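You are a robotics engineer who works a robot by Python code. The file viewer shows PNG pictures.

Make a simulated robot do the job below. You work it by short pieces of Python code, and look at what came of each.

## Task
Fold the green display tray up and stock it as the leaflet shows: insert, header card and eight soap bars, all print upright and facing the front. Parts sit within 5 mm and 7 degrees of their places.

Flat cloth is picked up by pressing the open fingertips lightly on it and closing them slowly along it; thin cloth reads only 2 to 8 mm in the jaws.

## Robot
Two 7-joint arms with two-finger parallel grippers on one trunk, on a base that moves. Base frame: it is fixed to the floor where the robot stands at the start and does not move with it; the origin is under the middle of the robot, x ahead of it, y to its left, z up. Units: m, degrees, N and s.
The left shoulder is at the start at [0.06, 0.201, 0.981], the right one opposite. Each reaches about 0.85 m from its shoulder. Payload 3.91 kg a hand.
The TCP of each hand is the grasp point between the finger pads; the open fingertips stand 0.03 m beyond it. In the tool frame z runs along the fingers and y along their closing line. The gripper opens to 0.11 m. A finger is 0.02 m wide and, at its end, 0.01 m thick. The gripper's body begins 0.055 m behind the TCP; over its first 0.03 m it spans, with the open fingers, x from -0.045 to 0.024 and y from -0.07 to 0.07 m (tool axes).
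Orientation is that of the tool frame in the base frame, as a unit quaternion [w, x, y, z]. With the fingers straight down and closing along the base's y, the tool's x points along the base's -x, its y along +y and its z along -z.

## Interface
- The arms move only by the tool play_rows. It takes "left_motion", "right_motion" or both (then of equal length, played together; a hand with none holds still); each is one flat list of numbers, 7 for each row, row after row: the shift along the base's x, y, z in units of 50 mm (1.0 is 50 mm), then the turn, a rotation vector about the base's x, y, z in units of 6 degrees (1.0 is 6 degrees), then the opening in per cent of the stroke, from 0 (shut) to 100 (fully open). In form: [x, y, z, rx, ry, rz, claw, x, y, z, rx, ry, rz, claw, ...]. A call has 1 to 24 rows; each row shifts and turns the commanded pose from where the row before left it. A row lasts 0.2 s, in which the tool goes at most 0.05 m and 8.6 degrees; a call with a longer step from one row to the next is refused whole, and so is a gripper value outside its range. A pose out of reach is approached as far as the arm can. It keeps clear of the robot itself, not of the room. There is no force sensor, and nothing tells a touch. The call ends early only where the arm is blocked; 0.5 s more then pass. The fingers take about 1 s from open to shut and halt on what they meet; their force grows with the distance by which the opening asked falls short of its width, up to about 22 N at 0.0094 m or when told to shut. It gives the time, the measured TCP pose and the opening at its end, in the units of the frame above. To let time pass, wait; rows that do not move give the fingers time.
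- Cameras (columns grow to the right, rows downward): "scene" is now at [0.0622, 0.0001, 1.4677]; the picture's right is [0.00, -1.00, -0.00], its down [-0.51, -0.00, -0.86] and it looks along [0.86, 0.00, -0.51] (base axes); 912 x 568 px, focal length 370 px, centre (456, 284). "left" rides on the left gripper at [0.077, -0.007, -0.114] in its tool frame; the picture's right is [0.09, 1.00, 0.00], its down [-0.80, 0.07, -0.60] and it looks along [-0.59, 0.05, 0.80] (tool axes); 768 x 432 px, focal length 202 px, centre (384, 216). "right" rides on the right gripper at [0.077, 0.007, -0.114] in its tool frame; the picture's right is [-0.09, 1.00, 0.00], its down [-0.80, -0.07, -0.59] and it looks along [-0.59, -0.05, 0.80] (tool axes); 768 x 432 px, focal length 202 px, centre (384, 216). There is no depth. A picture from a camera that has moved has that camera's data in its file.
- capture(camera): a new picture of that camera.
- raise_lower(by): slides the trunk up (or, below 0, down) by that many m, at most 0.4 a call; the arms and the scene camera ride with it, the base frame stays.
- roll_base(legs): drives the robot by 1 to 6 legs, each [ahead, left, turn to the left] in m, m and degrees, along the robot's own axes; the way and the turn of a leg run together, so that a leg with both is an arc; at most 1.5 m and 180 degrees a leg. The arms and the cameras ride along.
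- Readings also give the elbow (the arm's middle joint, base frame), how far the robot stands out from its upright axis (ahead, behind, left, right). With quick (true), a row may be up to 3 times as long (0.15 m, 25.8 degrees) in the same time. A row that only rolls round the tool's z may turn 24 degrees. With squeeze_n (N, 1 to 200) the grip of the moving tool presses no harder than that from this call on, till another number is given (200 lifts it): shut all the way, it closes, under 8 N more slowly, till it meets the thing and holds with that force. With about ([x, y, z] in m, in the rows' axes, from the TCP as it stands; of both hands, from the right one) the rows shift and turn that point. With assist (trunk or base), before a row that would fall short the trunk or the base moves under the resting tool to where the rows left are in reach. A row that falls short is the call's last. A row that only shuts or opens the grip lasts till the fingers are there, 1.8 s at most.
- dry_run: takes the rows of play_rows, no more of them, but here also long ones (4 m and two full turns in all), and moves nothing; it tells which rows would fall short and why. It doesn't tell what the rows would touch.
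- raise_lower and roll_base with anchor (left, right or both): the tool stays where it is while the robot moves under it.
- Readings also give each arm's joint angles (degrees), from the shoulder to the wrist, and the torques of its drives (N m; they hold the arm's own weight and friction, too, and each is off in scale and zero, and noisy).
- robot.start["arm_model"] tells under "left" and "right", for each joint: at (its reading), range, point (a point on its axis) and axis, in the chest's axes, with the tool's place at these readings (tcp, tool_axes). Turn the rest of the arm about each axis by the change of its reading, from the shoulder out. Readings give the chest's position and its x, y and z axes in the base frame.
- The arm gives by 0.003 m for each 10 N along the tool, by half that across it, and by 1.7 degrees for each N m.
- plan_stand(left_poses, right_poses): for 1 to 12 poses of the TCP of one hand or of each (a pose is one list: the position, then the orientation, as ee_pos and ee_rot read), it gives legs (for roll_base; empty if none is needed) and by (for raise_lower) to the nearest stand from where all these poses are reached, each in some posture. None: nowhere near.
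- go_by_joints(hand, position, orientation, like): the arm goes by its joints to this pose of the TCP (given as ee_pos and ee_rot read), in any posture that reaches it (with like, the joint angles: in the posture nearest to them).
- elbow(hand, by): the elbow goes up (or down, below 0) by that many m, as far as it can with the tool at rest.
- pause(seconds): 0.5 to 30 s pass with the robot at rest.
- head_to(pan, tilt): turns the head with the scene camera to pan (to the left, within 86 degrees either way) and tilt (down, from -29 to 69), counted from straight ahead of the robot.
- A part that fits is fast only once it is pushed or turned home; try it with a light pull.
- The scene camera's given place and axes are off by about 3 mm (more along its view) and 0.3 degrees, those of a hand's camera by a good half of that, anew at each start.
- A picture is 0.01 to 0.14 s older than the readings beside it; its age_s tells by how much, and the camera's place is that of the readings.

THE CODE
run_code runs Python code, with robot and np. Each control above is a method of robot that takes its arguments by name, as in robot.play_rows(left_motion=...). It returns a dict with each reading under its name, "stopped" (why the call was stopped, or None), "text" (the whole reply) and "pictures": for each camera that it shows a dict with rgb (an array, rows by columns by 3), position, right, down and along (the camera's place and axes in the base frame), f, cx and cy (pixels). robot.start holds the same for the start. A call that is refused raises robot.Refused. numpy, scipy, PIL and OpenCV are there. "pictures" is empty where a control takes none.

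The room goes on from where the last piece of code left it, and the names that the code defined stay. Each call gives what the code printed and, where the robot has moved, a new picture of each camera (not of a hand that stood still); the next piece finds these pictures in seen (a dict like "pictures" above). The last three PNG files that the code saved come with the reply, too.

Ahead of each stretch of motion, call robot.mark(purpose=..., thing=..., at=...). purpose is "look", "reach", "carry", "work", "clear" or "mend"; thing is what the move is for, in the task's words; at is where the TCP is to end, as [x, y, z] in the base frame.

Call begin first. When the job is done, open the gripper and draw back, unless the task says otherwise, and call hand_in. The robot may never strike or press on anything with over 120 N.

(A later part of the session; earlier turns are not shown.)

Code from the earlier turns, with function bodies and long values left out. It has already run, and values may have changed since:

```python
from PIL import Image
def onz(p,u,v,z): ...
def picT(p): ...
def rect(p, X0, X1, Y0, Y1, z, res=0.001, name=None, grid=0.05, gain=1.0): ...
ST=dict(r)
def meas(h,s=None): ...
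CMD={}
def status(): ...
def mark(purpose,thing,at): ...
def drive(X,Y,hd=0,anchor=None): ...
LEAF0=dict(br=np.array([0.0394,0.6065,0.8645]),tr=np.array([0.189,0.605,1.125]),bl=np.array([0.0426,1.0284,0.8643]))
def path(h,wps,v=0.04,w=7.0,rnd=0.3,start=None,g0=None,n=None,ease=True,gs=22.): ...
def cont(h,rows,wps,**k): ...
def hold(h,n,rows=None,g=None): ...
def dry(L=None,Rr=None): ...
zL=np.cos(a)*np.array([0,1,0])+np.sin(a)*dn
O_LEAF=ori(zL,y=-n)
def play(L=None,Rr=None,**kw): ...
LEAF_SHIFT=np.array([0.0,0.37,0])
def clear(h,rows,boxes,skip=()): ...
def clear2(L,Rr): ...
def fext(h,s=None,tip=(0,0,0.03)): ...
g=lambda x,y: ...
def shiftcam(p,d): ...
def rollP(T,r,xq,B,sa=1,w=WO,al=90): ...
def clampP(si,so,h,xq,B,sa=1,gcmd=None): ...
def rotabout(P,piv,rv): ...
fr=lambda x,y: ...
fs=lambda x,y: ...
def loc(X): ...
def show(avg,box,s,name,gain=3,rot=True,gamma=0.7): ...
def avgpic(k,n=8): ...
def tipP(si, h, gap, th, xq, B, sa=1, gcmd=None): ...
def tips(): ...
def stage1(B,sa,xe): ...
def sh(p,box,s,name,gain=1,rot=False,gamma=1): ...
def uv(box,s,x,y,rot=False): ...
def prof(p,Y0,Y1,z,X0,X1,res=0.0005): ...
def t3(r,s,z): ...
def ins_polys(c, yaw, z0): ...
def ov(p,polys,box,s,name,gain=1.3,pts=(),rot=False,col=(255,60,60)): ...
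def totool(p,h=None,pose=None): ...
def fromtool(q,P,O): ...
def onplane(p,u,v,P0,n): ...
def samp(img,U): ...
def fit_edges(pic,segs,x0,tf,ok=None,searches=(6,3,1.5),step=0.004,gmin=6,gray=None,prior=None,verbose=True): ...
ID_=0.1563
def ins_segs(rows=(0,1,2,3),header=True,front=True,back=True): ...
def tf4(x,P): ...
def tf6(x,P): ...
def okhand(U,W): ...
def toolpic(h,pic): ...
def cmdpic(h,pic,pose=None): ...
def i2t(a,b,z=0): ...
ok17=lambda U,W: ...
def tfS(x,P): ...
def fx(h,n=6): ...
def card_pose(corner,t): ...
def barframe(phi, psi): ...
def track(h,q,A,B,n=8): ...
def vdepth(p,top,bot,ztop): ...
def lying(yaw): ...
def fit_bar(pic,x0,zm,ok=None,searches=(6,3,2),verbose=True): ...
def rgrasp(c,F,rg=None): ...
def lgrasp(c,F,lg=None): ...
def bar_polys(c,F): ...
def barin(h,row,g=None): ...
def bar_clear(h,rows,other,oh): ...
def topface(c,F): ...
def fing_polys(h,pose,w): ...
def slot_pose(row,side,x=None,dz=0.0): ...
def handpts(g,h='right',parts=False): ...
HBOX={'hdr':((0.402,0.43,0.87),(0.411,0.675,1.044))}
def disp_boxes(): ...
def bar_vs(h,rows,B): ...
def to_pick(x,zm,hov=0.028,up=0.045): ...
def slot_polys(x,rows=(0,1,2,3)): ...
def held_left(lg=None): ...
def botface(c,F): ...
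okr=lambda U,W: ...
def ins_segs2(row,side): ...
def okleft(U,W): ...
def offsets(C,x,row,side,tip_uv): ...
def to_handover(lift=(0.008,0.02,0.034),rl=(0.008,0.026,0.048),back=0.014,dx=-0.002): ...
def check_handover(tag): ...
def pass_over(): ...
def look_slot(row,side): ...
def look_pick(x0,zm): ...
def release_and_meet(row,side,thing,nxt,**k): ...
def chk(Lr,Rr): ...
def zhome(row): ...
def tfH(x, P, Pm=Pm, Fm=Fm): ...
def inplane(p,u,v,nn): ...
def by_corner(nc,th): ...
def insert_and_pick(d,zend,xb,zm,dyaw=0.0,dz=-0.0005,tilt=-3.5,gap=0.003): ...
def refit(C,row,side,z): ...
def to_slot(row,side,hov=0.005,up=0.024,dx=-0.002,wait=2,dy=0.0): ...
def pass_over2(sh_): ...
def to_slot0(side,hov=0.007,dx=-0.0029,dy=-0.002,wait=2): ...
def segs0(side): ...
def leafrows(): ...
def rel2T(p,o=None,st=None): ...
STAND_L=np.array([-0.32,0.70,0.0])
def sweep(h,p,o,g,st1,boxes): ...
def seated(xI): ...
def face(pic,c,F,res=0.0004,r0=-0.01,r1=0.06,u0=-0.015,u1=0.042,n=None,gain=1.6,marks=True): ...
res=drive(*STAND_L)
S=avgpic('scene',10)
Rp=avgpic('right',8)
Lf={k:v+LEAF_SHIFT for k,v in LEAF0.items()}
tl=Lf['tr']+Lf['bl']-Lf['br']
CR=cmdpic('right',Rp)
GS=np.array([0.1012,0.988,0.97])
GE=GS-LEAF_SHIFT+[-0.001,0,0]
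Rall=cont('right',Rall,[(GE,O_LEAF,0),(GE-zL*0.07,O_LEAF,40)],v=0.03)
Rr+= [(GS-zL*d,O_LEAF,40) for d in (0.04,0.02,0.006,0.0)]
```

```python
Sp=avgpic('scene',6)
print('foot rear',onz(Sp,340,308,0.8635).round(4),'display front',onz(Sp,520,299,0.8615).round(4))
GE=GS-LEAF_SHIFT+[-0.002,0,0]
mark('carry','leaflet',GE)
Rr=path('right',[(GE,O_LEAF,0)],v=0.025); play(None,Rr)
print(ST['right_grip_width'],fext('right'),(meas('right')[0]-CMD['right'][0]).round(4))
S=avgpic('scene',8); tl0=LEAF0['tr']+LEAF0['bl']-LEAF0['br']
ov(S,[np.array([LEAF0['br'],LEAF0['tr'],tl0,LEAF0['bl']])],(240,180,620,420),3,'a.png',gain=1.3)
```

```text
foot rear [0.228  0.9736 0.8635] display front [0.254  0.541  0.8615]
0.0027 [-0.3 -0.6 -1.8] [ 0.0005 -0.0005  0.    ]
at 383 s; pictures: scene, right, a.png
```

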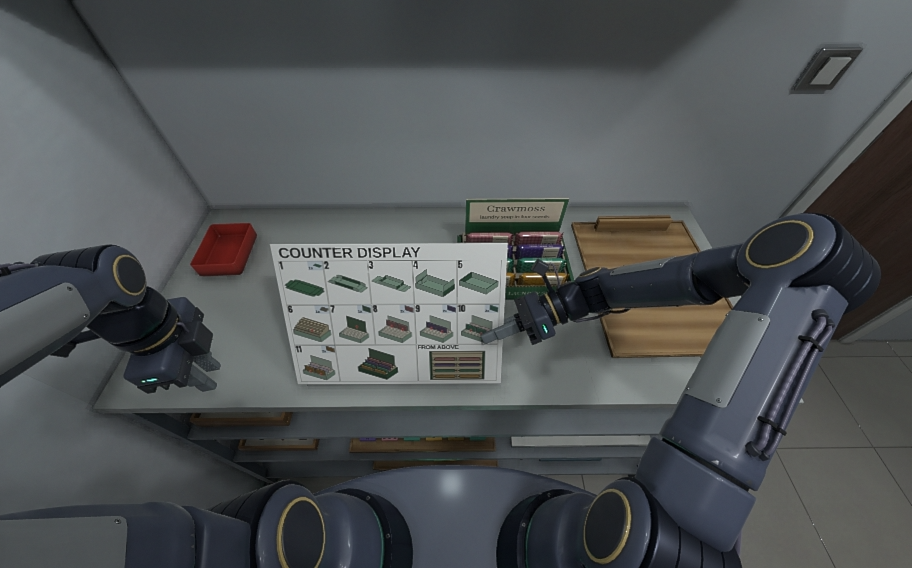

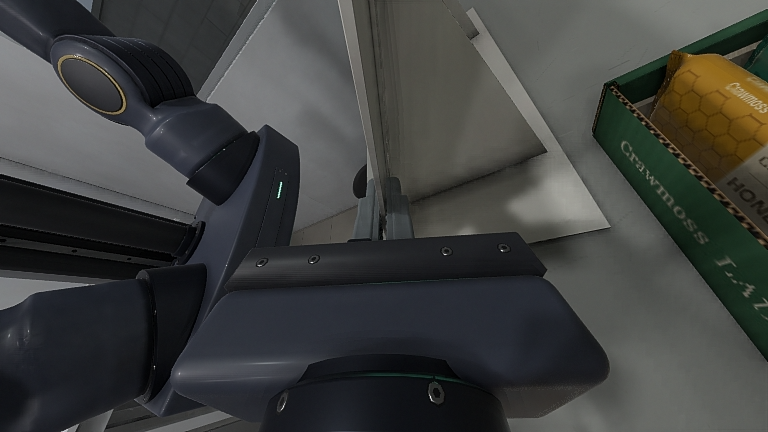

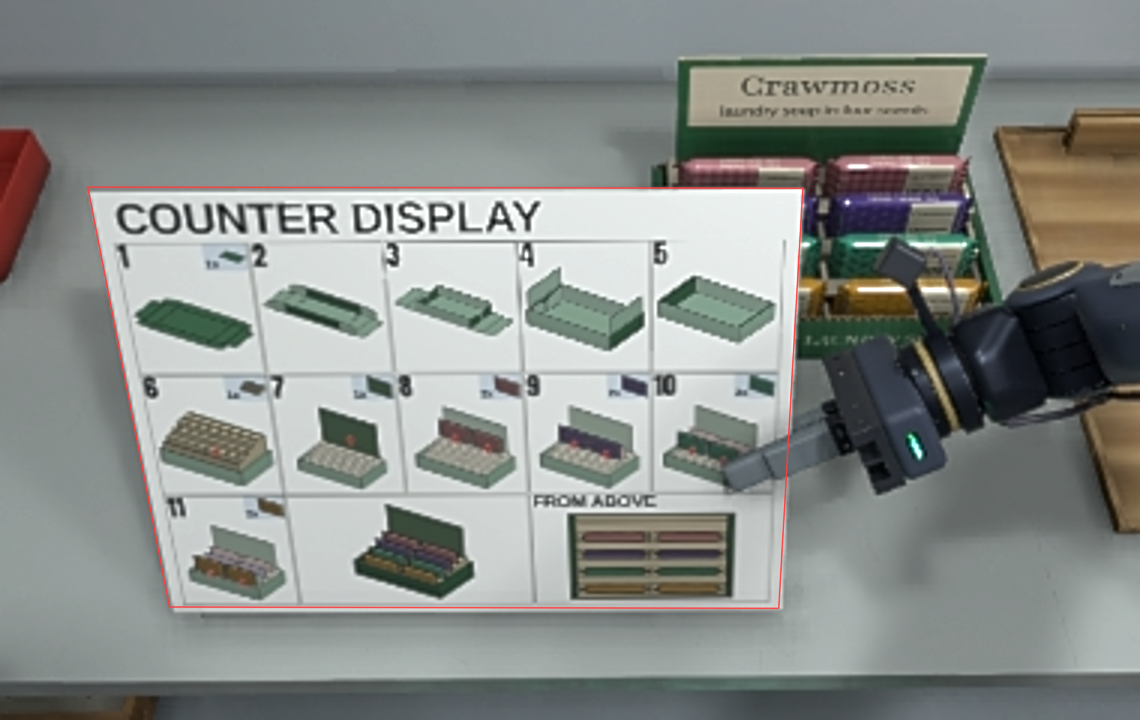

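```python
END=np.array([0.04,0.44,1.06])
Rr=[(GE-zL*d,O_LEAF,40) for d in (0.008,0.026,0.05)]
Rr=cont('right',Rr,[(GE-zL*0.085,O_LEAF,45),(END,O_LEAF,100)],v=0.04,rnd=0.45)
p,o=CMD['left']; Lr=[(p,o,g) for g in np.linspace(30,100,len(Rr))]
dry(Lr,Rr); clear('right',Rr,disp_boxes())
mark('clear','leaflet',END)
play(None,hold('right',1,g=40))
if ST['right_grip_width']<0.03: play(None,hold('right',1))
play(Lr,Rr); status()
S=avgpic('scene',12); Rp=avgpic('right',8)
ov(S,[np.array([LEAF0['br'],LEAF0['tr'],tl0,LEAF0['bl']])],(240,180,620,420),3,'a.png',gain=1.3)
sh(S,(445,185,595,310),7,'b.png',gain=1.6)
```

```text
dry 9 rows: every row is in reach
{}
left pos [-0.0361  1.0672  1.0973] err mm [ 1.5 -0.7  0.3] deg [ 0.   0.1 -0. ] w 0.1098 q [12.8, -7.8, -11.3, 120.9, -22.4, 60.5, -91.8] tau [-0.38, -4.3, 2.09, -4.95, -0.04, 0.01, -0.06] elb [-0.304  1.004  1.457]
right pos [0.0407 0.4404 1.0597] err mm [ 0.7  0.4 -0.3] deg [-0.1  0.1  0.1] w 0.11 q [40.9, 32.1, 9.8, 99.8, 25.5, 88.1, 70.9] tau [-3.89, -12.42, 2.63, -3.16, 0.64, 0.81, 0.03] elb [-0.123  0.289  1.367]
stand [-0.3184  0.697  -0.3   ] chest z 1.1387 t 386.5
at 387 s; pictures: scene, right, left, a.png, b.png
```

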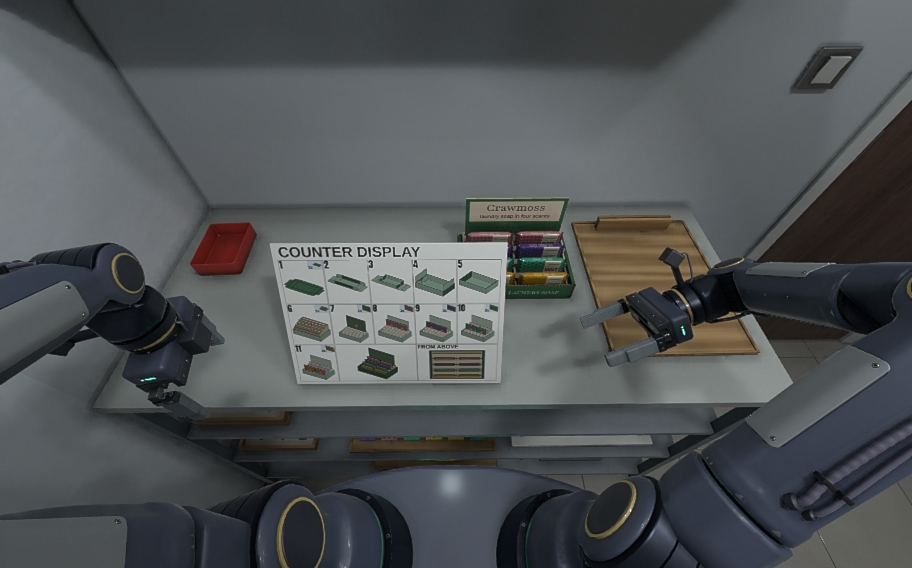

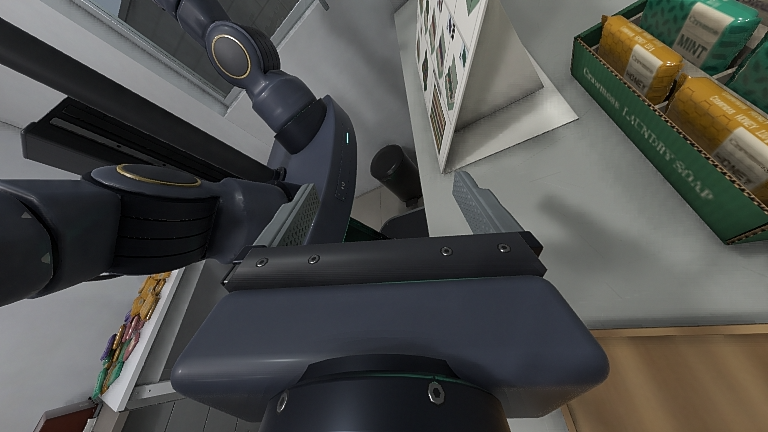

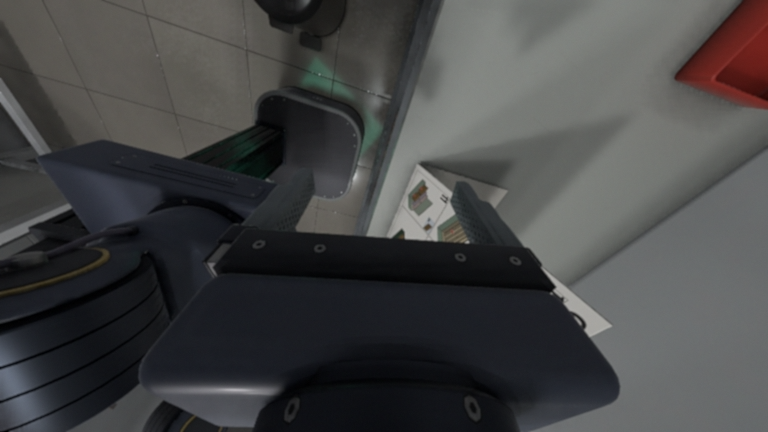

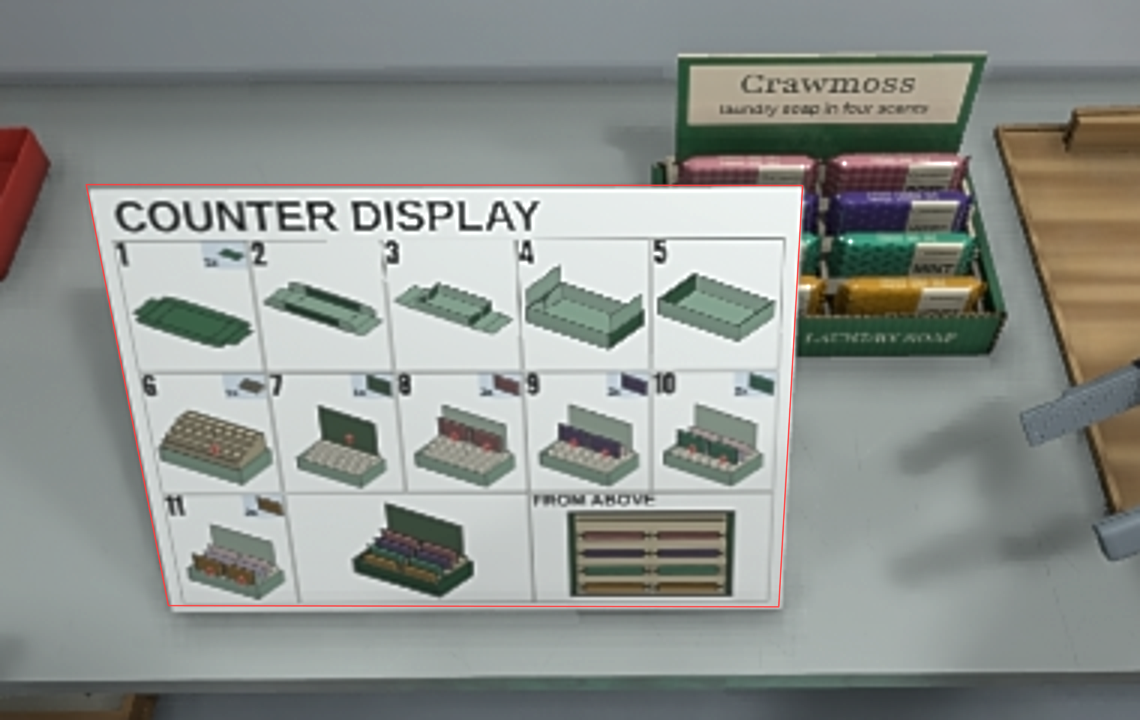

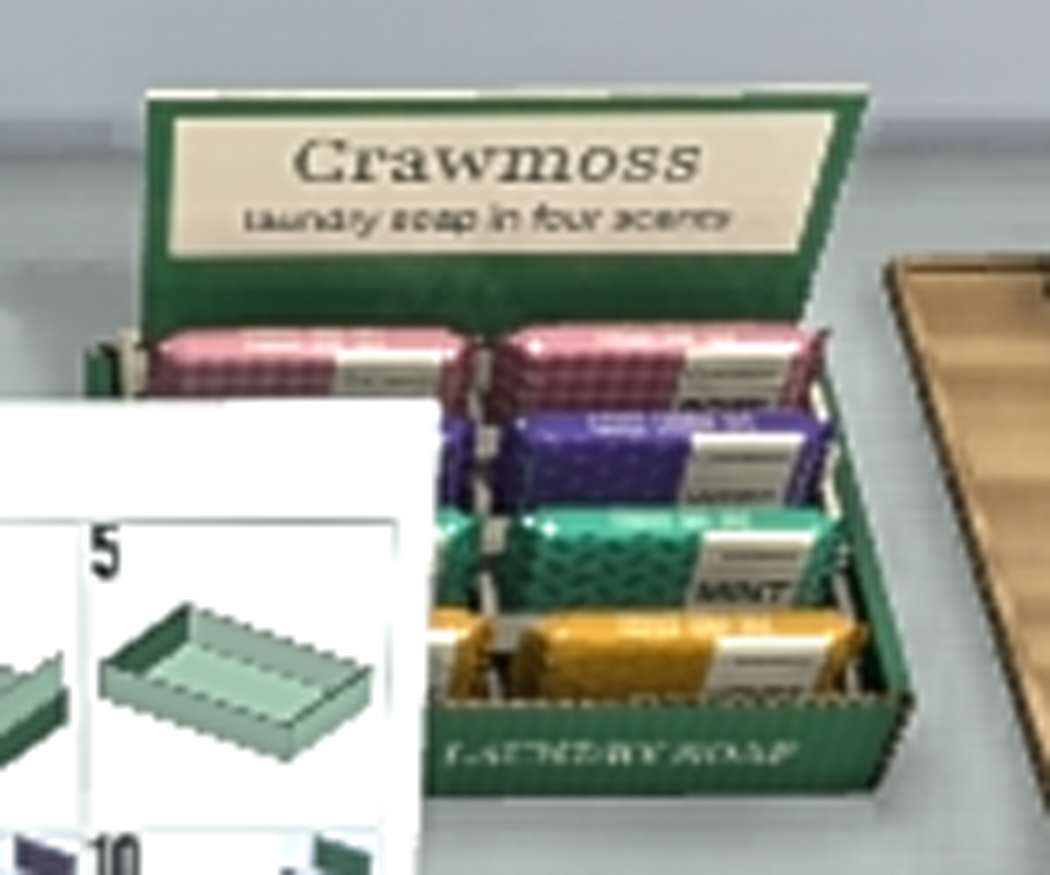

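```python
for t in [(147,95),(868,89)]: print('header top corner',onz(S,*uv((445,185,595,310),7,*t),1.044).round(4))
print('header box',HBOX['hdr'],'rear slot X about',round(0.3365-ID_/2+0.0058+0.0336*4+0.002,4))
S0_=picT(robot.start['pictures']['scene'])
a=rect(S0_,-0.05,0.6,-0.1,1.5,0.868,res=0.0015,gain=1.4,grid=0.1); b=rect(dict(S,rgb=S['rgb'].astype(np.uint8)),-0.05,0.6,-0.1,1.5,0.868,res=0.0015,gain=1.4,grid=0.1)
Image.fromarray(np.vstack([a,b])).save('a.png')
```

```text
header top corner [0.4069 0.6719 1.044 ]
header top corner [0.4087 0.4346 1.044 ]
header box ((0.402, 0.43, 0.87), (0.411, 0.675, 1.044)) rear slot X about 0.4005
at 387 s; pictures: a.png
```

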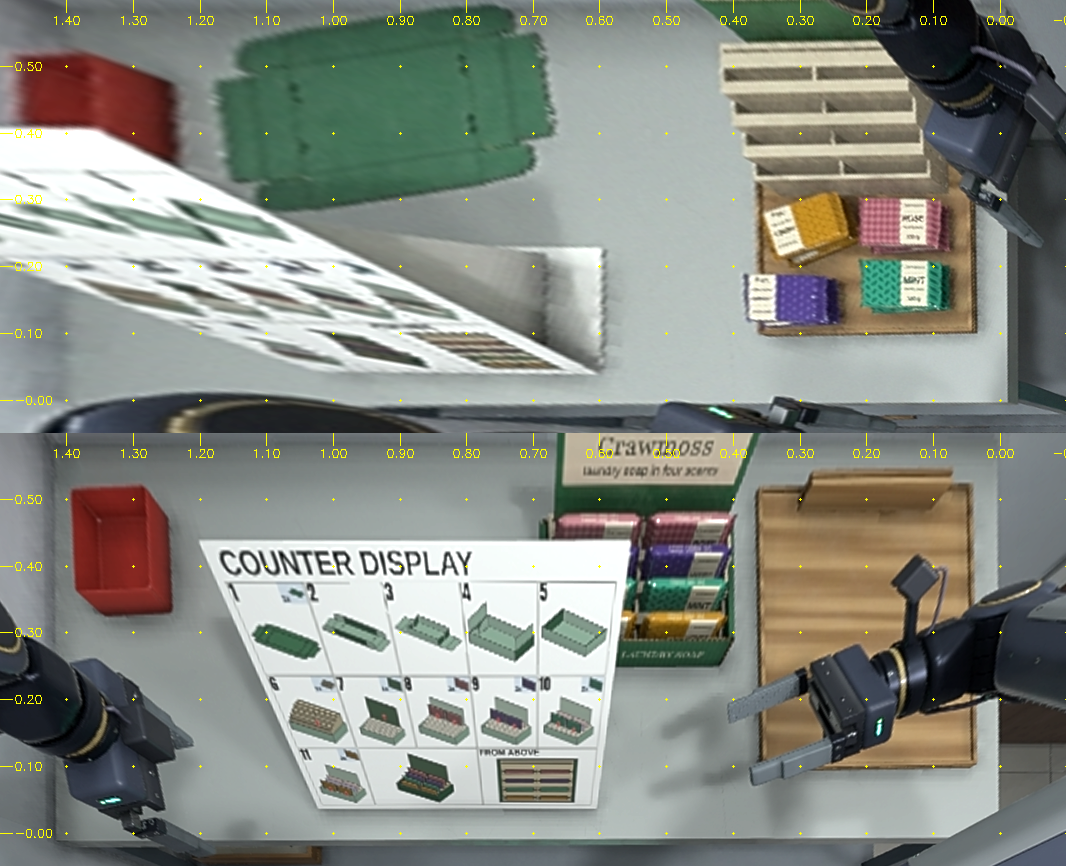

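Request:
hand_in()

```text
Handed in.
```

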